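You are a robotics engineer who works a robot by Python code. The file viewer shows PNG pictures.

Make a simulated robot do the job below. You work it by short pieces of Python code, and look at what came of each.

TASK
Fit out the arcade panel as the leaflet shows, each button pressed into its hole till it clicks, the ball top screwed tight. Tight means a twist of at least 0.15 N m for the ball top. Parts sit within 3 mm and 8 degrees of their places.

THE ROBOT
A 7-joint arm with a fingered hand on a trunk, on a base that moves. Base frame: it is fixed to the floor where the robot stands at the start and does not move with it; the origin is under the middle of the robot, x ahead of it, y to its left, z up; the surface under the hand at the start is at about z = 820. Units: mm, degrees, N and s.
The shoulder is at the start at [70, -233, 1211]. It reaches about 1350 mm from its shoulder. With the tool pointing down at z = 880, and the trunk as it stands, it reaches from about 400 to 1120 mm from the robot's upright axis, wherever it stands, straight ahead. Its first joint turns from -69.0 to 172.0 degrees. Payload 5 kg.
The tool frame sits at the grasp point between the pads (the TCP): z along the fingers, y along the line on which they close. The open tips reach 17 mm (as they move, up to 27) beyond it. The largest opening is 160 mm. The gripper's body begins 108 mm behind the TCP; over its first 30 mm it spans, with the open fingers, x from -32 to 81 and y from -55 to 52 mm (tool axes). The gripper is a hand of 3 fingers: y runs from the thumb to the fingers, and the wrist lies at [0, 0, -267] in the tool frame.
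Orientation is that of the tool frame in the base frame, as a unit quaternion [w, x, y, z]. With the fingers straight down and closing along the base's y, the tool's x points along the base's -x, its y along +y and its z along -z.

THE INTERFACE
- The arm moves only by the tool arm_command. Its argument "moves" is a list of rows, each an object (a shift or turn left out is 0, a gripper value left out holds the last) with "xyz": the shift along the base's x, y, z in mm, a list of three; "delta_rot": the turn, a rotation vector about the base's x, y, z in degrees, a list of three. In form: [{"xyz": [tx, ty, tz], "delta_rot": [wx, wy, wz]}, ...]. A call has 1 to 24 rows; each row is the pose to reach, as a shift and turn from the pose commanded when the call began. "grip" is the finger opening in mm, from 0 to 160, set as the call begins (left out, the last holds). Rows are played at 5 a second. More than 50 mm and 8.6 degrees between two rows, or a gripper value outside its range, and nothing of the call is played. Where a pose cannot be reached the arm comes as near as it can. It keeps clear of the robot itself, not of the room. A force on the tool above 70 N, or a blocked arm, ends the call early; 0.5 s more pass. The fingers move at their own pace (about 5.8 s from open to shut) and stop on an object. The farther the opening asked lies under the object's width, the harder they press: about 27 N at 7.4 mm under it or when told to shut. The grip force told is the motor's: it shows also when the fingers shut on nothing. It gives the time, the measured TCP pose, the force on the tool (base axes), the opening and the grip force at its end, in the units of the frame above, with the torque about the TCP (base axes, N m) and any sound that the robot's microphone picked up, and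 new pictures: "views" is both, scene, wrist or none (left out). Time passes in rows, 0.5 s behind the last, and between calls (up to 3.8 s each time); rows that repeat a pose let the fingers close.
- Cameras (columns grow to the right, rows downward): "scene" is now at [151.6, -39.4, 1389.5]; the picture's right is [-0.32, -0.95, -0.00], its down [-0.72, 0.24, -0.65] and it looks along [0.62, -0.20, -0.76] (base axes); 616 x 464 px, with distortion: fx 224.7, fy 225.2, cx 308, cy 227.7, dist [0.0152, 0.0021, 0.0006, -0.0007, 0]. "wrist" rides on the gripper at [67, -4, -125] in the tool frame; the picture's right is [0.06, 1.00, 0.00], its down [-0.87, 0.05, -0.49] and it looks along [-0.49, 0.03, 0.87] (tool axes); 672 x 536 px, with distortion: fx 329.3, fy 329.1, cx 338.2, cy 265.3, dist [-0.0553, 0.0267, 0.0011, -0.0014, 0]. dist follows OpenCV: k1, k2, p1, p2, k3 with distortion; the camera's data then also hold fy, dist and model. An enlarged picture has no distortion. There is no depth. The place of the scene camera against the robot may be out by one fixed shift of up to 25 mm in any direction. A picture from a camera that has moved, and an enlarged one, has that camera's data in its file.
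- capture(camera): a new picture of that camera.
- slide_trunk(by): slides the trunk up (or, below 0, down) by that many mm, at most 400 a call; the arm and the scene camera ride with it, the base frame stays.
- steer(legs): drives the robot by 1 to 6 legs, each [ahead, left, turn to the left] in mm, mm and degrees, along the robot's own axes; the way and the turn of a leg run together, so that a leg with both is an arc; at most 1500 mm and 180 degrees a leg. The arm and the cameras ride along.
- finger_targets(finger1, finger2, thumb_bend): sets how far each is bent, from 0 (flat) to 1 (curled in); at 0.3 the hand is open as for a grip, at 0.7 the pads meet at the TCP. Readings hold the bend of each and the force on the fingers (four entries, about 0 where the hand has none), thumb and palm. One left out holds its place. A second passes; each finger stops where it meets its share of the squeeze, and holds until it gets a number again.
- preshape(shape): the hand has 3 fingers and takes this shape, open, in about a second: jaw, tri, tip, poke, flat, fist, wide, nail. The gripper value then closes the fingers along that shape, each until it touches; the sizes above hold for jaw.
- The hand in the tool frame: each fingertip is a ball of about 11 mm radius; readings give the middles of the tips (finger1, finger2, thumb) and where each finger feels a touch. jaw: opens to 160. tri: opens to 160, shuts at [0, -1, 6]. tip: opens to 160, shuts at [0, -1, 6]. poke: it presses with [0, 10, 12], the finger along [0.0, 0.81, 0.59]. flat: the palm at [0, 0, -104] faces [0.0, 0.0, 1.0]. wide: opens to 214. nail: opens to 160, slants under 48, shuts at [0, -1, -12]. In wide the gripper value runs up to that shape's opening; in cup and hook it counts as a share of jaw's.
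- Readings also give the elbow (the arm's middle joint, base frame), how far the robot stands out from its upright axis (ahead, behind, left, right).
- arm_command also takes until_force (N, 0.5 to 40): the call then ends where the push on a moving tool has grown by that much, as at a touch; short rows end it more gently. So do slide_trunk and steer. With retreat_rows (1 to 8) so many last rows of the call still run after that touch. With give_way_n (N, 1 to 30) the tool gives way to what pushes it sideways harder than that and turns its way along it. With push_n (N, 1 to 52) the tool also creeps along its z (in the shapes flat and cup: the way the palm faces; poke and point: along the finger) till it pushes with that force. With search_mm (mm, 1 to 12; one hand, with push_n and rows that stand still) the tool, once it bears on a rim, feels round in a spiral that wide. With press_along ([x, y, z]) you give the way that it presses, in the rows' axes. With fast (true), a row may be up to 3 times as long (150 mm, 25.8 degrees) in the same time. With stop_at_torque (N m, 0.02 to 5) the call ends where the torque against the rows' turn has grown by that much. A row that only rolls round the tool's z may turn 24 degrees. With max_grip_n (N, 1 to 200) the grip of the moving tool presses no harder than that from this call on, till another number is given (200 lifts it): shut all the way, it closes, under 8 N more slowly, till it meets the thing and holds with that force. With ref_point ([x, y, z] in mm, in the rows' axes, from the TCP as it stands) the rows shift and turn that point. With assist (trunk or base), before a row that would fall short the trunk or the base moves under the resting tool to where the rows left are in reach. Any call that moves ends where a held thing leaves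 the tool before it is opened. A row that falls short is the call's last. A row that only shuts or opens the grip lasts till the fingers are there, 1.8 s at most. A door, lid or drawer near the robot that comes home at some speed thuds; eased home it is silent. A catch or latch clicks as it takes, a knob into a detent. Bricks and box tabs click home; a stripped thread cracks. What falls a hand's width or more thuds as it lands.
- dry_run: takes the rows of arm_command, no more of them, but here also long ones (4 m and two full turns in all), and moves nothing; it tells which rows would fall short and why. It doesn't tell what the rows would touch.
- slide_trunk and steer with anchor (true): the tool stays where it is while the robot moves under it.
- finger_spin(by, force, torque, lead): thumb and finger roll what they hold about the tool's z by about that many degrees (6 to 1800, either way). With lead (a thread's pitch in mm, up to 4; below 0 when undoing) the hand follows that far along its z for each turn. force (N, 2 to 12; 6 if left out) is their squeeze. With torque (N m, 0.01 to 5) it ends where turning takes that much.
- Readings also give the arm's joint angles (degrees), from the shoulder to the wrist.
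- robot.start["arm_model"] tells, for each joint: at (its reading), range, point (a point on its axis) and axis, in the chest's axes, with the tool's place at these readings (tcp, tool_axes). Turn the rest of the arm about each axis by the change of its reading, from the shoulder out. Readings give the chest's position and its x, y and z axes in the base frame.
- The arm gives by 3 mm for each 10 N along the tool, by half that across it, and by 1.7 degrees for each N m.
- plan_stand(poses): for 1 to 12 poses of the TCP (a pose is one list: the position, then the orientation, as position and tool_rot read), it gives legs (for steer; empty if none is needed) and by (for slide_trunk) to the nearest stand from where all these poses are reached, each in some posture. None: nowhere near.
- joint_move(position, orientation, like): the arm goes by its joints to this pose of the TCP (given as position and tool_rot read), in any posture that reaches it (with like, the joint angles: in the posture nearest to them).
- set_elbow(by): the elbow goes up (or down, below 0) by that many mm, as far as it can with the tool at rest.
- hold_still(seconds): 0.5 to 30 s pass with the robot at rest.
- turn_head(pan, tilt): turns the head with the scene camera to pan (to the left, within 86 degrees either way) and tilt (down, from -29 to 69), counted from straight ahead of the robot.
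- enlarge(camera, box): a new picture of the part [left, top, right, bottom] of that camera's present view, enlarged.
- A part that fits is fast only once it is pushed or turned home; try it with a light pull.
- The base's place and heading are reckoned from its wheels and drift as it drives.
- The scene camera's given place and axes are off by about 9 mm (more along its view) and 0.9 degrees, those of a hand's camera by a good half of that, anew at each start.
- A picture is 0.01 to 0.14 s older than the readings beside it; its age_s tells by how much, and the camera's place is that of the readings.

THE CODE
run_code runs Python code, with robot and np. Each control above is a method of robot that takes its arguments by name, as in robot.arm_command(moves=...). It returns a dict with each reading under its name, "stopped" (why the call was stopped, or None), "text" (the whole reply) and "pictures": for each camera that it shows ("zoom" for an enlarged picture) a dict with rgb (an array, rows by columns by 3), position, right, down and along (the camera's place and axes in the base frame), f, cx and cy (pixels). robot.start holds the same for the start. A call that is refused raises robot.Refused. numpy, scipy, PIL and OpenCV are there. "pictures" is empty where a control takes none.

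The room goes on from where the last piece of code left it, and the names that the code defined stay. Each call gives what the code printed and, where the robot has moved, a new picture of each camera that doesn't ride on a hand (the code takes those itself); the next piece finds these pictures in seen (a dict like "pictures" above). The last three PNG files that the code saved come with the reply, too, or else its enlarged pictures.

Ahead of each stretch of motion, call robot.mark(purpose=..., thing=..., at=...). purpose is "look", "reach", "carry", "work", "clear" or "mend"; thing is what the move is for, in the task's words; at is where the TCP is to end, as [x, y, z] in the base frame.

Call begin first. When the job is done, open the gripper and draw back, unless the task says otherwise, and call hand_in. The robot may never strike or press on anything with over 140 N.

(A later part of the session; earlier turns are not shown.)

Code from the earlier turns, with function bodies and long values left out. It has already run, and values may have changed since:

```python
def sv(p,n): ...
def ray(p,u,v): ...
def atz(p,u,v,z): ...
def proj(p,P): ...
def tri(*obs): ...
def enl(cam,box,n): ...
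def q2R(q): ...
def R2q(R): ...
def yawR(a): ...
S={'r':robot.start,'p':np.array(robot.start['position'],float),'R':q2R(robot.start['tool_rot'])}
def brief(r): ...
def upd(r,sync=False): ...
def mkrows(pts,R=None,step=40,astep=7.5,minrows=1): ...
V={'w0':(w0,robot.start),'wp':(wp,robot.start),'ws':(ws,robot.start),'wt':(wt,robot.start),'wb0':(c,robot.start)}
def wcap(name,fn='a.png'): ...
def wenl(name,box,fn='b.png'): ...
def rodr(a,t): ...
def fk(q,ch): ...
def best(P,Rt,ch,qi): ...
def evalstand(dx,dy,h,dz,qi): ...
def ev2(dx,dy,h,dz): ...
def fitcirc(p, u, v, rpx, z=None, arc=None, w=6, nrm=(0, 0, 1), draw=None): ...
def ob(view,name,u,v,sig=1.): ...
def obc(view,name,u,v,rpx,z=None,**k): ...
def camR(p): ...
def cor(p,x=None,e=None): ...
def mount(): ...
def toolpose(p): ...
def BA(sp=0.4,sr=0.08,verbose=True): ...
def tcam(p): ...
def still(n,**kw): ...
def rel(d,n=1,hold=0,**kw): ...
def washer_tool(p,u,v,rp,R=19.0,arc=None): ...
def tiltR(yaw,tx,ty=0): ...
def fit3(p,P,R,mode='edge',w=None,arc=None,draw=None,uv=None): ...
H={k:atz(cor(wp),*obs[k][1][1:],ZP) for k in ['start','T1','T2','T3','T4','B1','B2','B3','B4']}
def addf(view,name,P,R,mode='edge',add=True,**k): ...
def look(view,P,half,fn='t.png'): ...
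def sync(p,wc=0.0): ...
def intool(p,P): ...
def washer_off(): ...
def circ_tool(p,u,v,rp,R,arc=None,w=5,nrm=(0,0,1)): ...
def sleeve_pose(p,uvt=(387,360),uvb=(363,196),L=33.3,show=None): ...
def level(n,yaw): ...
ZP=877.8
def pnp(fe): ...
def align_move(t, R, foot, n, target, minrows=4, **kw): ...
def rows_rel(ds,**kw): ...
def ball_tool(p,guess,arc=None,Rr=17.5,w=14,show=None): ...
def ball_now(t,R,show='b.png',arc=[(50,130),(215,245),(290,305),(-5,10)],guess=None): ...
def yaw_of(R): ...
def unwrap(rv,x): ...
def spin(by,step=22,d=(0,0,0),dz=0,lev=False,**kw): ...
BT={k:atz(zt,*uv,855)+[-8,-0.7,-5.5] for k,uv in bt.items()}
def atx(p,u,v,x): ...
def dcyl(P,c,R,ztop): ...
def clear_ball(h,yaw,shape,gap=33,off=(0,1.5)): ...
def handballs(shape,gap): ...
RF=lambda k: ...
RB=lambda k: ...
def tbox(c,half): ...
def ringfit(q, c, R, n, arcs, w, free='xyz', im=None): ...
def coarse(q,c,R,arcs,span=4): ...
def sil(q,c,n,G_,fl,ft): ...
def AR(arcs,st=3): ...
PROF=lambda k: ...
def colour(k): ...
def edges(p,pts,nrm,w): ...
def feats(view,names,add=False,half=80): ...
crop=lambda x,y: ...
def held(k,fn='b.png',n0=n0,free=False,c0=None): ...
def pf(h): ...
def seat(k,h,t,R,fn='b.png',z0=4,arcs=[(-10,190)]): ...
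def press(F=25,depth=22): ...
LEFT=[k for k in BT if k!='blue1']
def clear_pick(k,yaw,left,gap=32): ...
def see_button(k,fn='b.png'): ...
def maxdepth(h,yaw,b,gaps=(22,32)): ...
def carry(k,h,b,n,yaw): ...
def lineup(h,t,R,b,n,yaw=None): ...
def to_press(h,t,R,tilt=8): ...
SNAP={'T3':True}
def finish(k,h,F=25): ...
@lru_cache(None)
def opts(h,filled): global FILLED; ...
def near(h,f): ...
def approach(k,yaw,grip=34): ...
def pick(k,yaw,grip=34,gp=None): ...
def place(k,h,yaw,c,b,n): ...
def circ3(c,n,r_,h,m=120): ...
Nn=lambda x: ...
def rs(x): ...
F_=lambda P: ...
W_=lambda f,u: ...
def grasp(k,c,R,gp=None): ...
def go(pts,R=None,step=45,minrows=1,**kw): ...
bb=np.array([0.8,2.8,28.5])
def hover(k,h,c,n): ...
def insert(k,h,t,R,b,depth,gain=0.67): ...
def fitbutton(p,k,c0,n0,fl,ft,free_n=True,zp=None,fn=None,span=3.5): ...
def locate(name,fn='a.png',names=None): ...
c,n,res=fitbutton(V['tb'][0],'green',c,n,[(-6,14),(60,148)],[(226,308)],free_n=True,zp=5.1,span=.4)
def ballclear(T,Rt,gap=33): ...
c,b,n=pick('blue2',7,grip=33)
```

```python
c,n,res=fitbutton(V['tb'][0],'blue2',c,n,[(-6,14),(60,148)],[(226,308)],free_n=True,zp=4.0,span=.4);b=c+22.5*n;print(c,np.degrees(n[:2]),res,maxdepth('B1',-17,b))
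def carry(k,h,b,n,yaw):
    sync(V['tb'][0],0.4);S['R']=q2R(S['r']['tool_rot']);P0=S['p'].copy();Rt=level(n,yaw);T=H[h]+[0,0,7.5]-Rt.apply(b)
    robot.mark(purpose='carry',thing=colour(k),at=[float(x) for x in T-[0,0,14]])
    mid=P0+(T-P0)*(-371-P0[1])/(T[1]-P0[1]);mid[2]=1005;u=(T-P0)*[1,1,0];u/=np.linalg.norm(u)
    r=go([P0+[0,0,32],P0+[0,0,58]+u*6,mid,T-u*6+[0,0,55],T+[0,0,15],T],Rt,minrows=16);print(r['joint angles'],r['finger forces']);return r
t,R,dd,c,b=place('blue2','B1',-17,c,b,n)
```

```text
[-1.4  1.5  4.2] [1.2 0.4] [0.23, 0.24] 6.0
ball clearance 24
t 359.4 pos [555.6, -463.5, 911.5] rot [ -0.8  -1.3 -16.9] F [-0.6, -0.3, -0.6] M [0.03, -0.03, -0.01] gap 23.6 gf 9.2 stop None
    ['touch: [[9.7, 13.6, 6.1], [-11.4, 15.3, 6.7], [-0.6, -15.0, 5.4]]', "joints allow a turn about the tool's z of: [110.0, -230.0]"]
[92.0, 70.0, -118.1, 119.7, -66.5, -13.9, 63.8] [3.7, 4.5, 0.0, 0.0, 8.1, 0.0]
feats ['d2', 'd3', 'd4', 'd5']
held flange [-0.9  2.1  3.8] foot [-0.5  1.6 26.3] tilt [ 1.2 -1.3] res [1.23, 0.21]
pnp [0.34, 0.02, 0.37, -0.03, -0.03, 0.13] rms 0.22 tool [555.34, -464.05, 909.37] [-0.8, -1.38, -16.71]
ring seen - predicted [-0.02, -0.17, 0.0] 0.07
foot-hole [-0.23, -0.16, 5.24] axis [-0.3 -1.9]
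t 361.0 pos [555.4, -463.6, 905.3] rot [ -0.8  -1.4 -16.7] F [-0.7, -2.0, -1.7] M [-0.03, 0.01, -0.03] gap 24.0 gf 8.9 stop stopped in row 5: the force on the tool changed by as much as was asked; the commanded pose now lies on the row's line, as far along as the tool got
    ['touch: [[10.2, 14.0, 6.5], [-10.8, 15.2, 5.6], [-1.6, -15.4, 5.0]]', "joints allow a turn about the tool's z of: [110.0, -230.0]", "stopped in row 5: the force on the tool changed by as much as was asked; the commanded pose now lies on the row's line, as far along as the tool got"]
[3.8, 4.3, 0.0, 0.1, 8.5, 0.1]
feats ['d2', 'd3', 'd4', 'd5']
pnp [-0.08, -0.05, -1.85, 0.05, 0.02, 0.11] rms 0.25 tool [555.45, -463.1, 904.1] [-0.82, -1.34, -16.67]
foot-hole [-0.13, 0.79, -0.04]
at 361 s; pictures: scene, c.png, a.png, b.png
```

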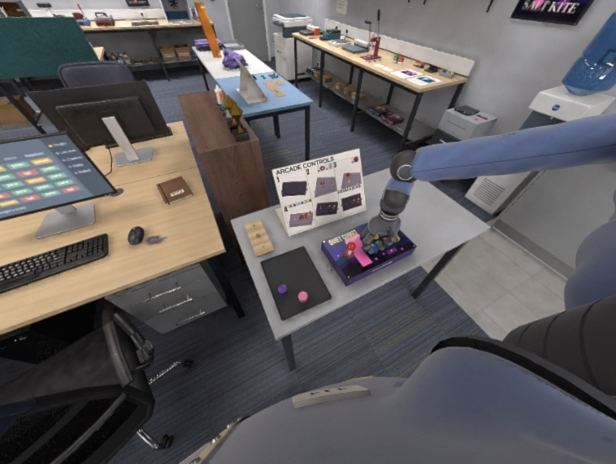

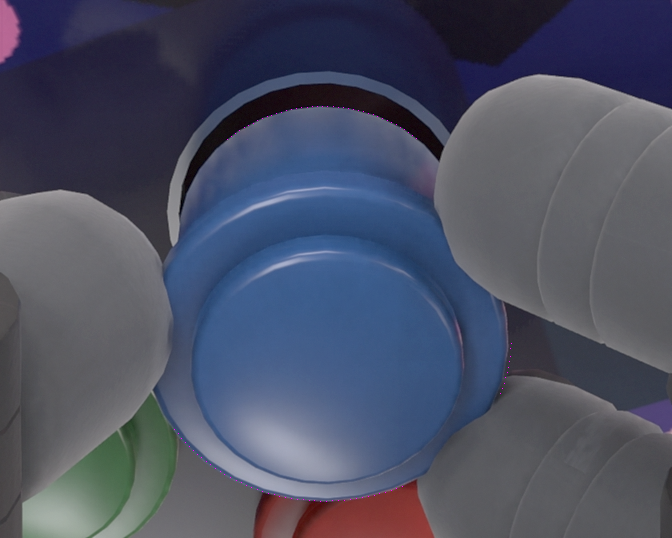

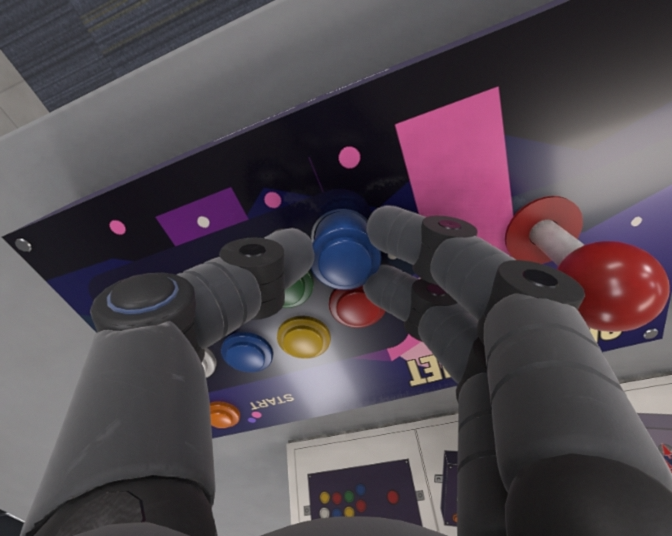

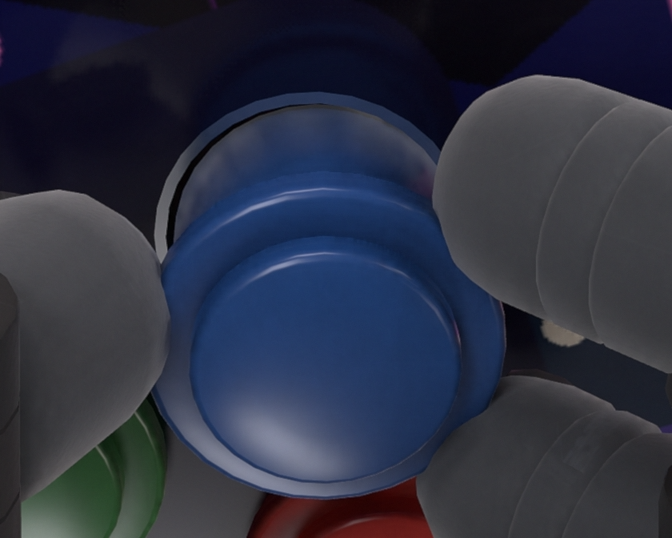

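```python
t,R,dd=insert('blue2','B1',t,R,b,5.5,0.9)
```

```text
t 362.2 pos [556.5, -464.0, 898.7] rot [ -0.8  -1.3 -16.7] F [-0.9, -0.1, 0.3] M [0.02, 0.05, -0.01] gap 24.0 gf 9.3 stop None
    ['touch: [[9.8, 14.9, 6.4], [-10.9, 15.1, 5.9], [-1.3, -15.6, 5.0]]', "joints allow a turn about the tool's z of: [110.0, -230.0]"]
[4.2, 4.3, 0.0, 0.0, 8.3, 0.1]
feats ['d2', 'd3', 'd4', 'd5']
pnp [0.5, 0.37, 0.21, 0.02, -0.03, 0.04] rms 0.19 tool [555.7, -464.04, 898.82] [-0.8, -1.31, -16.67]
foot-hole [0.1, -0.14, -5.31]
at 362 s; pictures: scene, a.png, b.png
```

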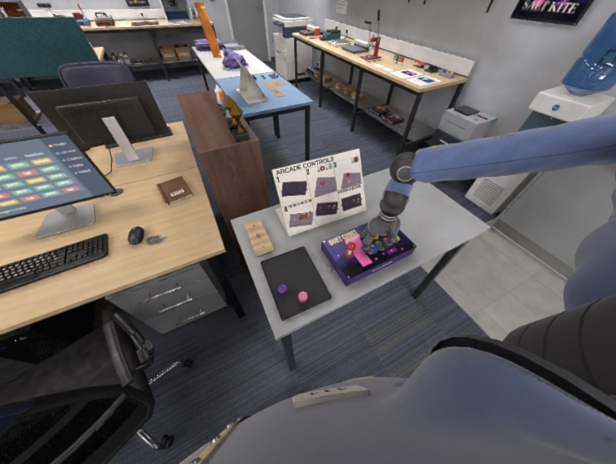

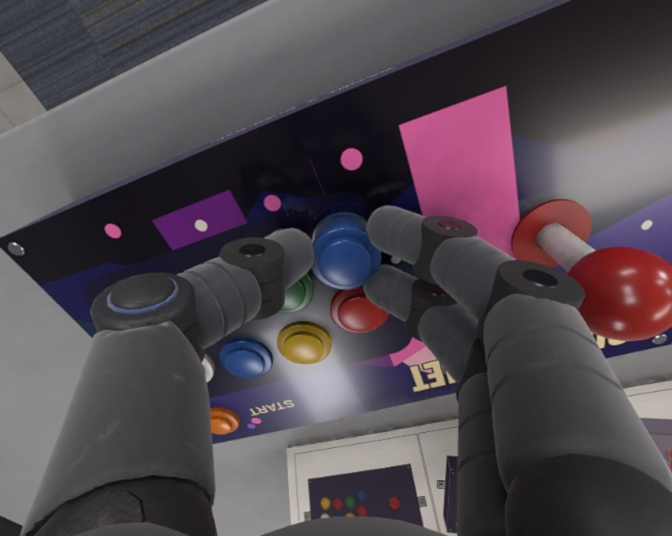

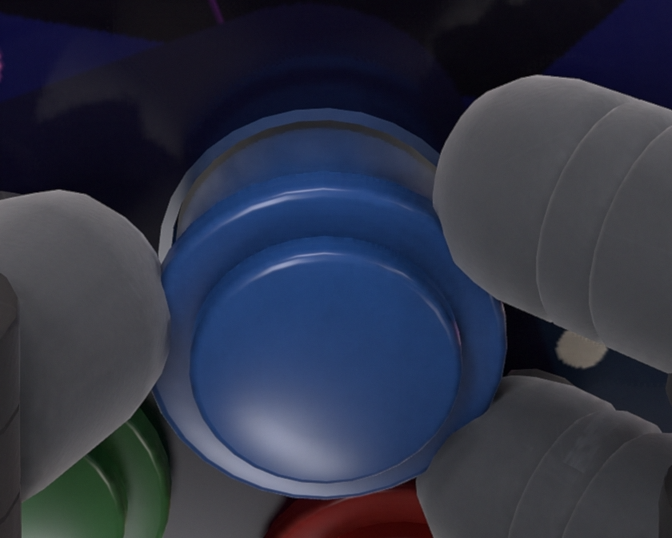

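```python
def to_press(h,t,R,tilt=8):
    th=np.array([0,S['r']['fingertips'][2][1]-3,18.9])
    S['p']=t.copy();S['R']=R;Rt=tiltR(-55,tilt);T=H[h]+[0,0,15]-Rt.apply(th)
    return go([np.r_[t[:2]+(T-t)[:2]*0.05,ZP+37],T],Rt,minrows=9)
print(finish('blue2','B1'),SNAP)
```

```text
t 363.2 pos [556.9, -463.9, 898.9] rot [ -0.9  -1.5 -16.7] F [1.1, 0.3, -0.2] M [-0.02, -0.03, -0.01] gap 32.3 gf 0.2 stop None
    ['mean force: [-0.49, 0.13, 0.23]', "joints allow a turn about the tool's z of: [110.0, -230.0]"]
feats ['d1', 'd2', 'd3', 'd4', 'd5']
pnp [0.49, 0.26, -0.34, 0.03, -0.03, 0.03] rms 0.23 tool [556.16, -463.95, 898.46] [-0.76, -1.38, -16.67]
blue2 B1 flange top by size [-0.32, 0.11, 4.64] on axis [0.01, 0.04, 4.01] 0.5
ball clearance 19
t 365.3 pos [577.9, -448.3, 915.9] rot [  7.5  -3.6 -54.8] F [0.1, -0.1, -0.2] M [0.01, 0.0, 0.01] gap 32.9 gf 0.0 stop None
    ["joints allow a turn about the tool's z of: [70.0, -270.0]"]
t 367.4 pos [579.1, -447.9, 909.0] rot [  6.7  -3.3 -55. ] F [0.6, 0.6, 6.8] M [-0.12, 0.17, 0.0] gap 30.0 gf 0.1 stop stopped in row 8: the force on the tool changed by as much as was asked; the commanded pose now lies on the row's line, as far along as the tool got
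    ['touch: [-, -, [-1.6, -31.3, 19.1]]', "joints allow a turn about the tool's z of: [70.0, -270.0]", 'heard: snap', "stopped in row 8: the force on the tool changed by as much as was asked; the commanded pose now lies on the row's line, as far along as the tool got"]
[0.0, 0.0, 0.0, 0.1, 7.3, 0.0] [[14.7, 26.5, 7.5], [-14.7, 26.8, 6.8], [0.3, -28.3, 6.3]]
feats ['d1', 'd2', 'd3']
pnp [-0.23, 0.11, 0.7, -0.02, 0.02, 0.02] rms 0.17 tool [578.97, -448.18, 908.99] [6.57, -3.38, -55.0]
nail [-1.6 -1.7  8.5]
True {'T3': True, 'T4': True, 'T2': True, 'T1': True, 'B4': True, 'B3': True, 'start': True, 'B2': True, 'B1': True}
at 367 s; pictures: scene, c.png, a.png, b.png
```

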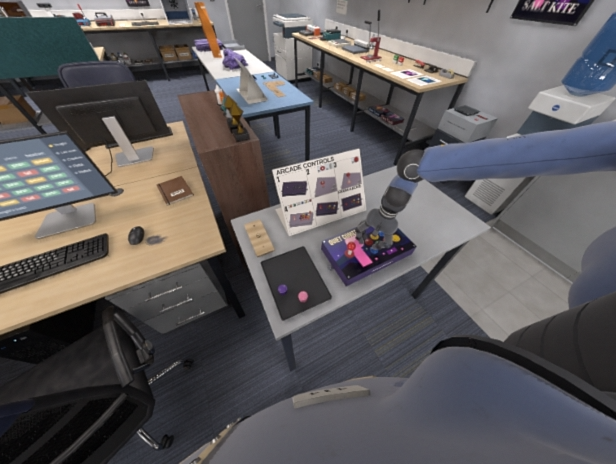

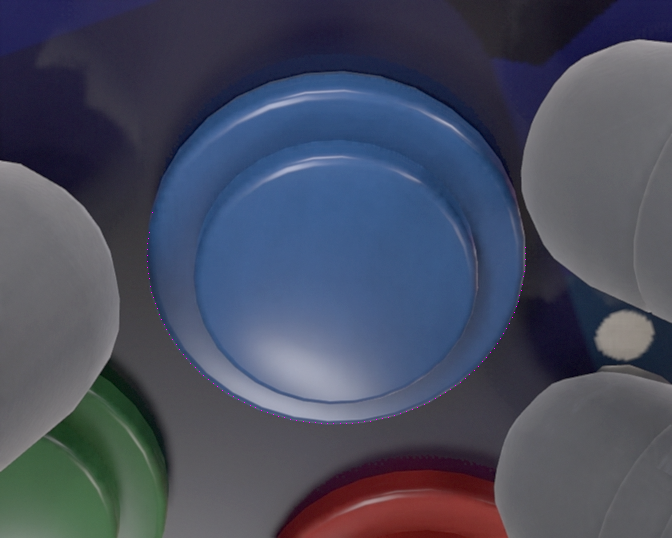

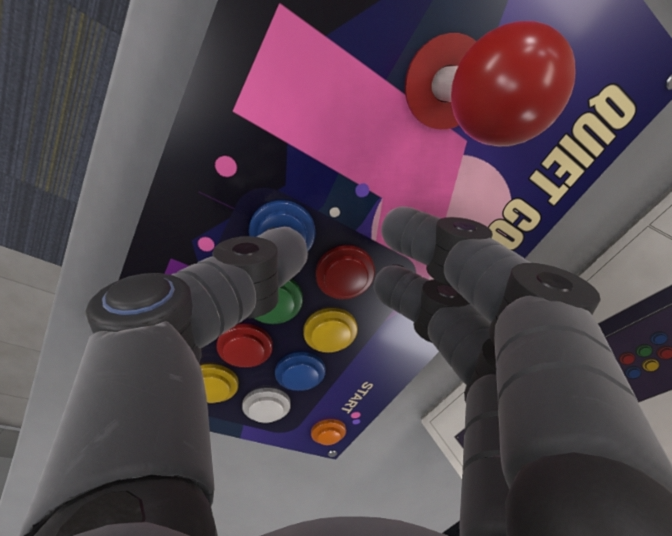

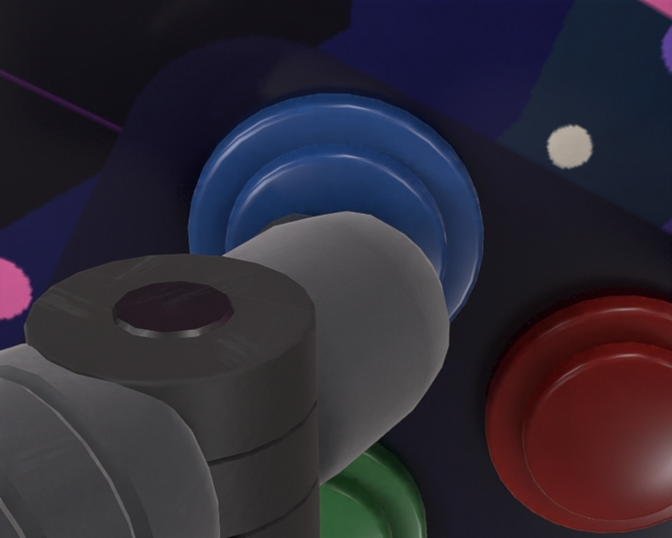

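```python
robot.mark(purpose='clear',thing='arcade panel',at=[580,-470,1080])
sync(V['tb'][0]);S['p'][2]-=2;P0=S['p'].copy()
r=go([P0+[0,-3,70],[580,-470,1080]],yawR(0),minrows=20,grip=160)
p=wcap('end','t.png');wenl('enda',[170,20,530,290],'a.png')
sc=robot.capture(camera='scene')['pictures']['scene']
enl('scene',[318,212,420,290],'b.png')
uv=proj(sc,[582,-361,915])[0];enl('scene',[int(uv[0]-16),int(uv[1]-14),int(uv[0]+14),int(uv[1]+10)],'c.png');
```

```text
ball clearance 28
t 371.9 pos [581.5, -469.3, 1079.9] rot [-0.1  0.  -0.1] F [0.2, -1.0, 0.0] M [-0.01, -0.04, 0.01] gap 159.7 gf 0.0 stop None
    ["joints allow a turn about the tool's z of: [120.0, -220.0]"]
at 372 s; pictures: scene, a.png, b.png, c.png
```

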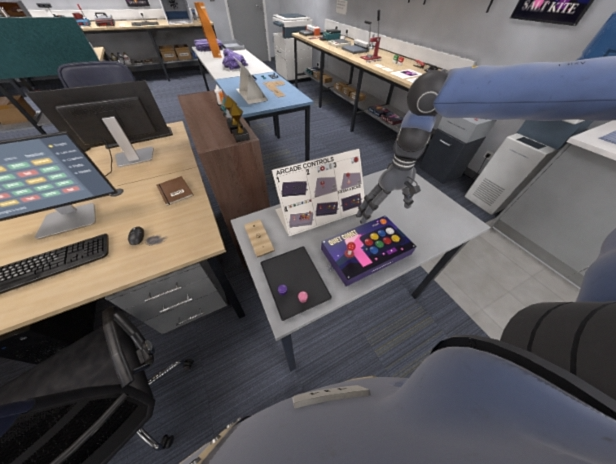

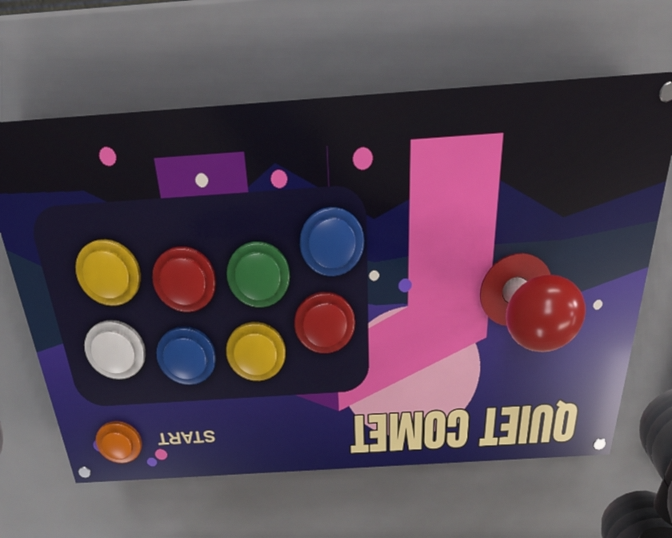

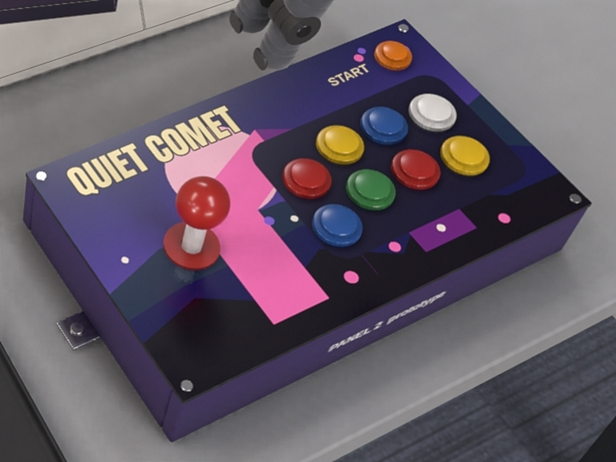

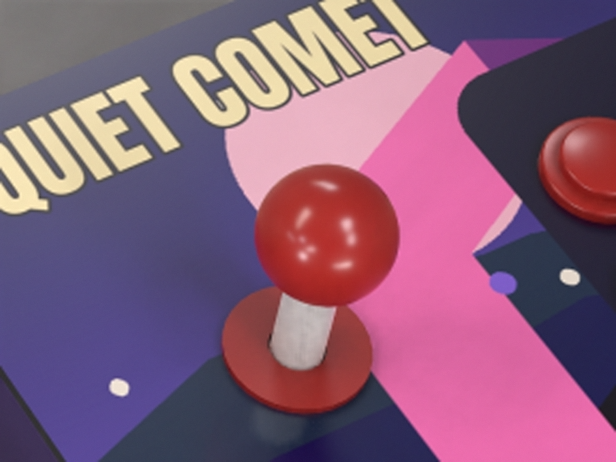

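Request:
hand_in()

```text
Handed in.
```

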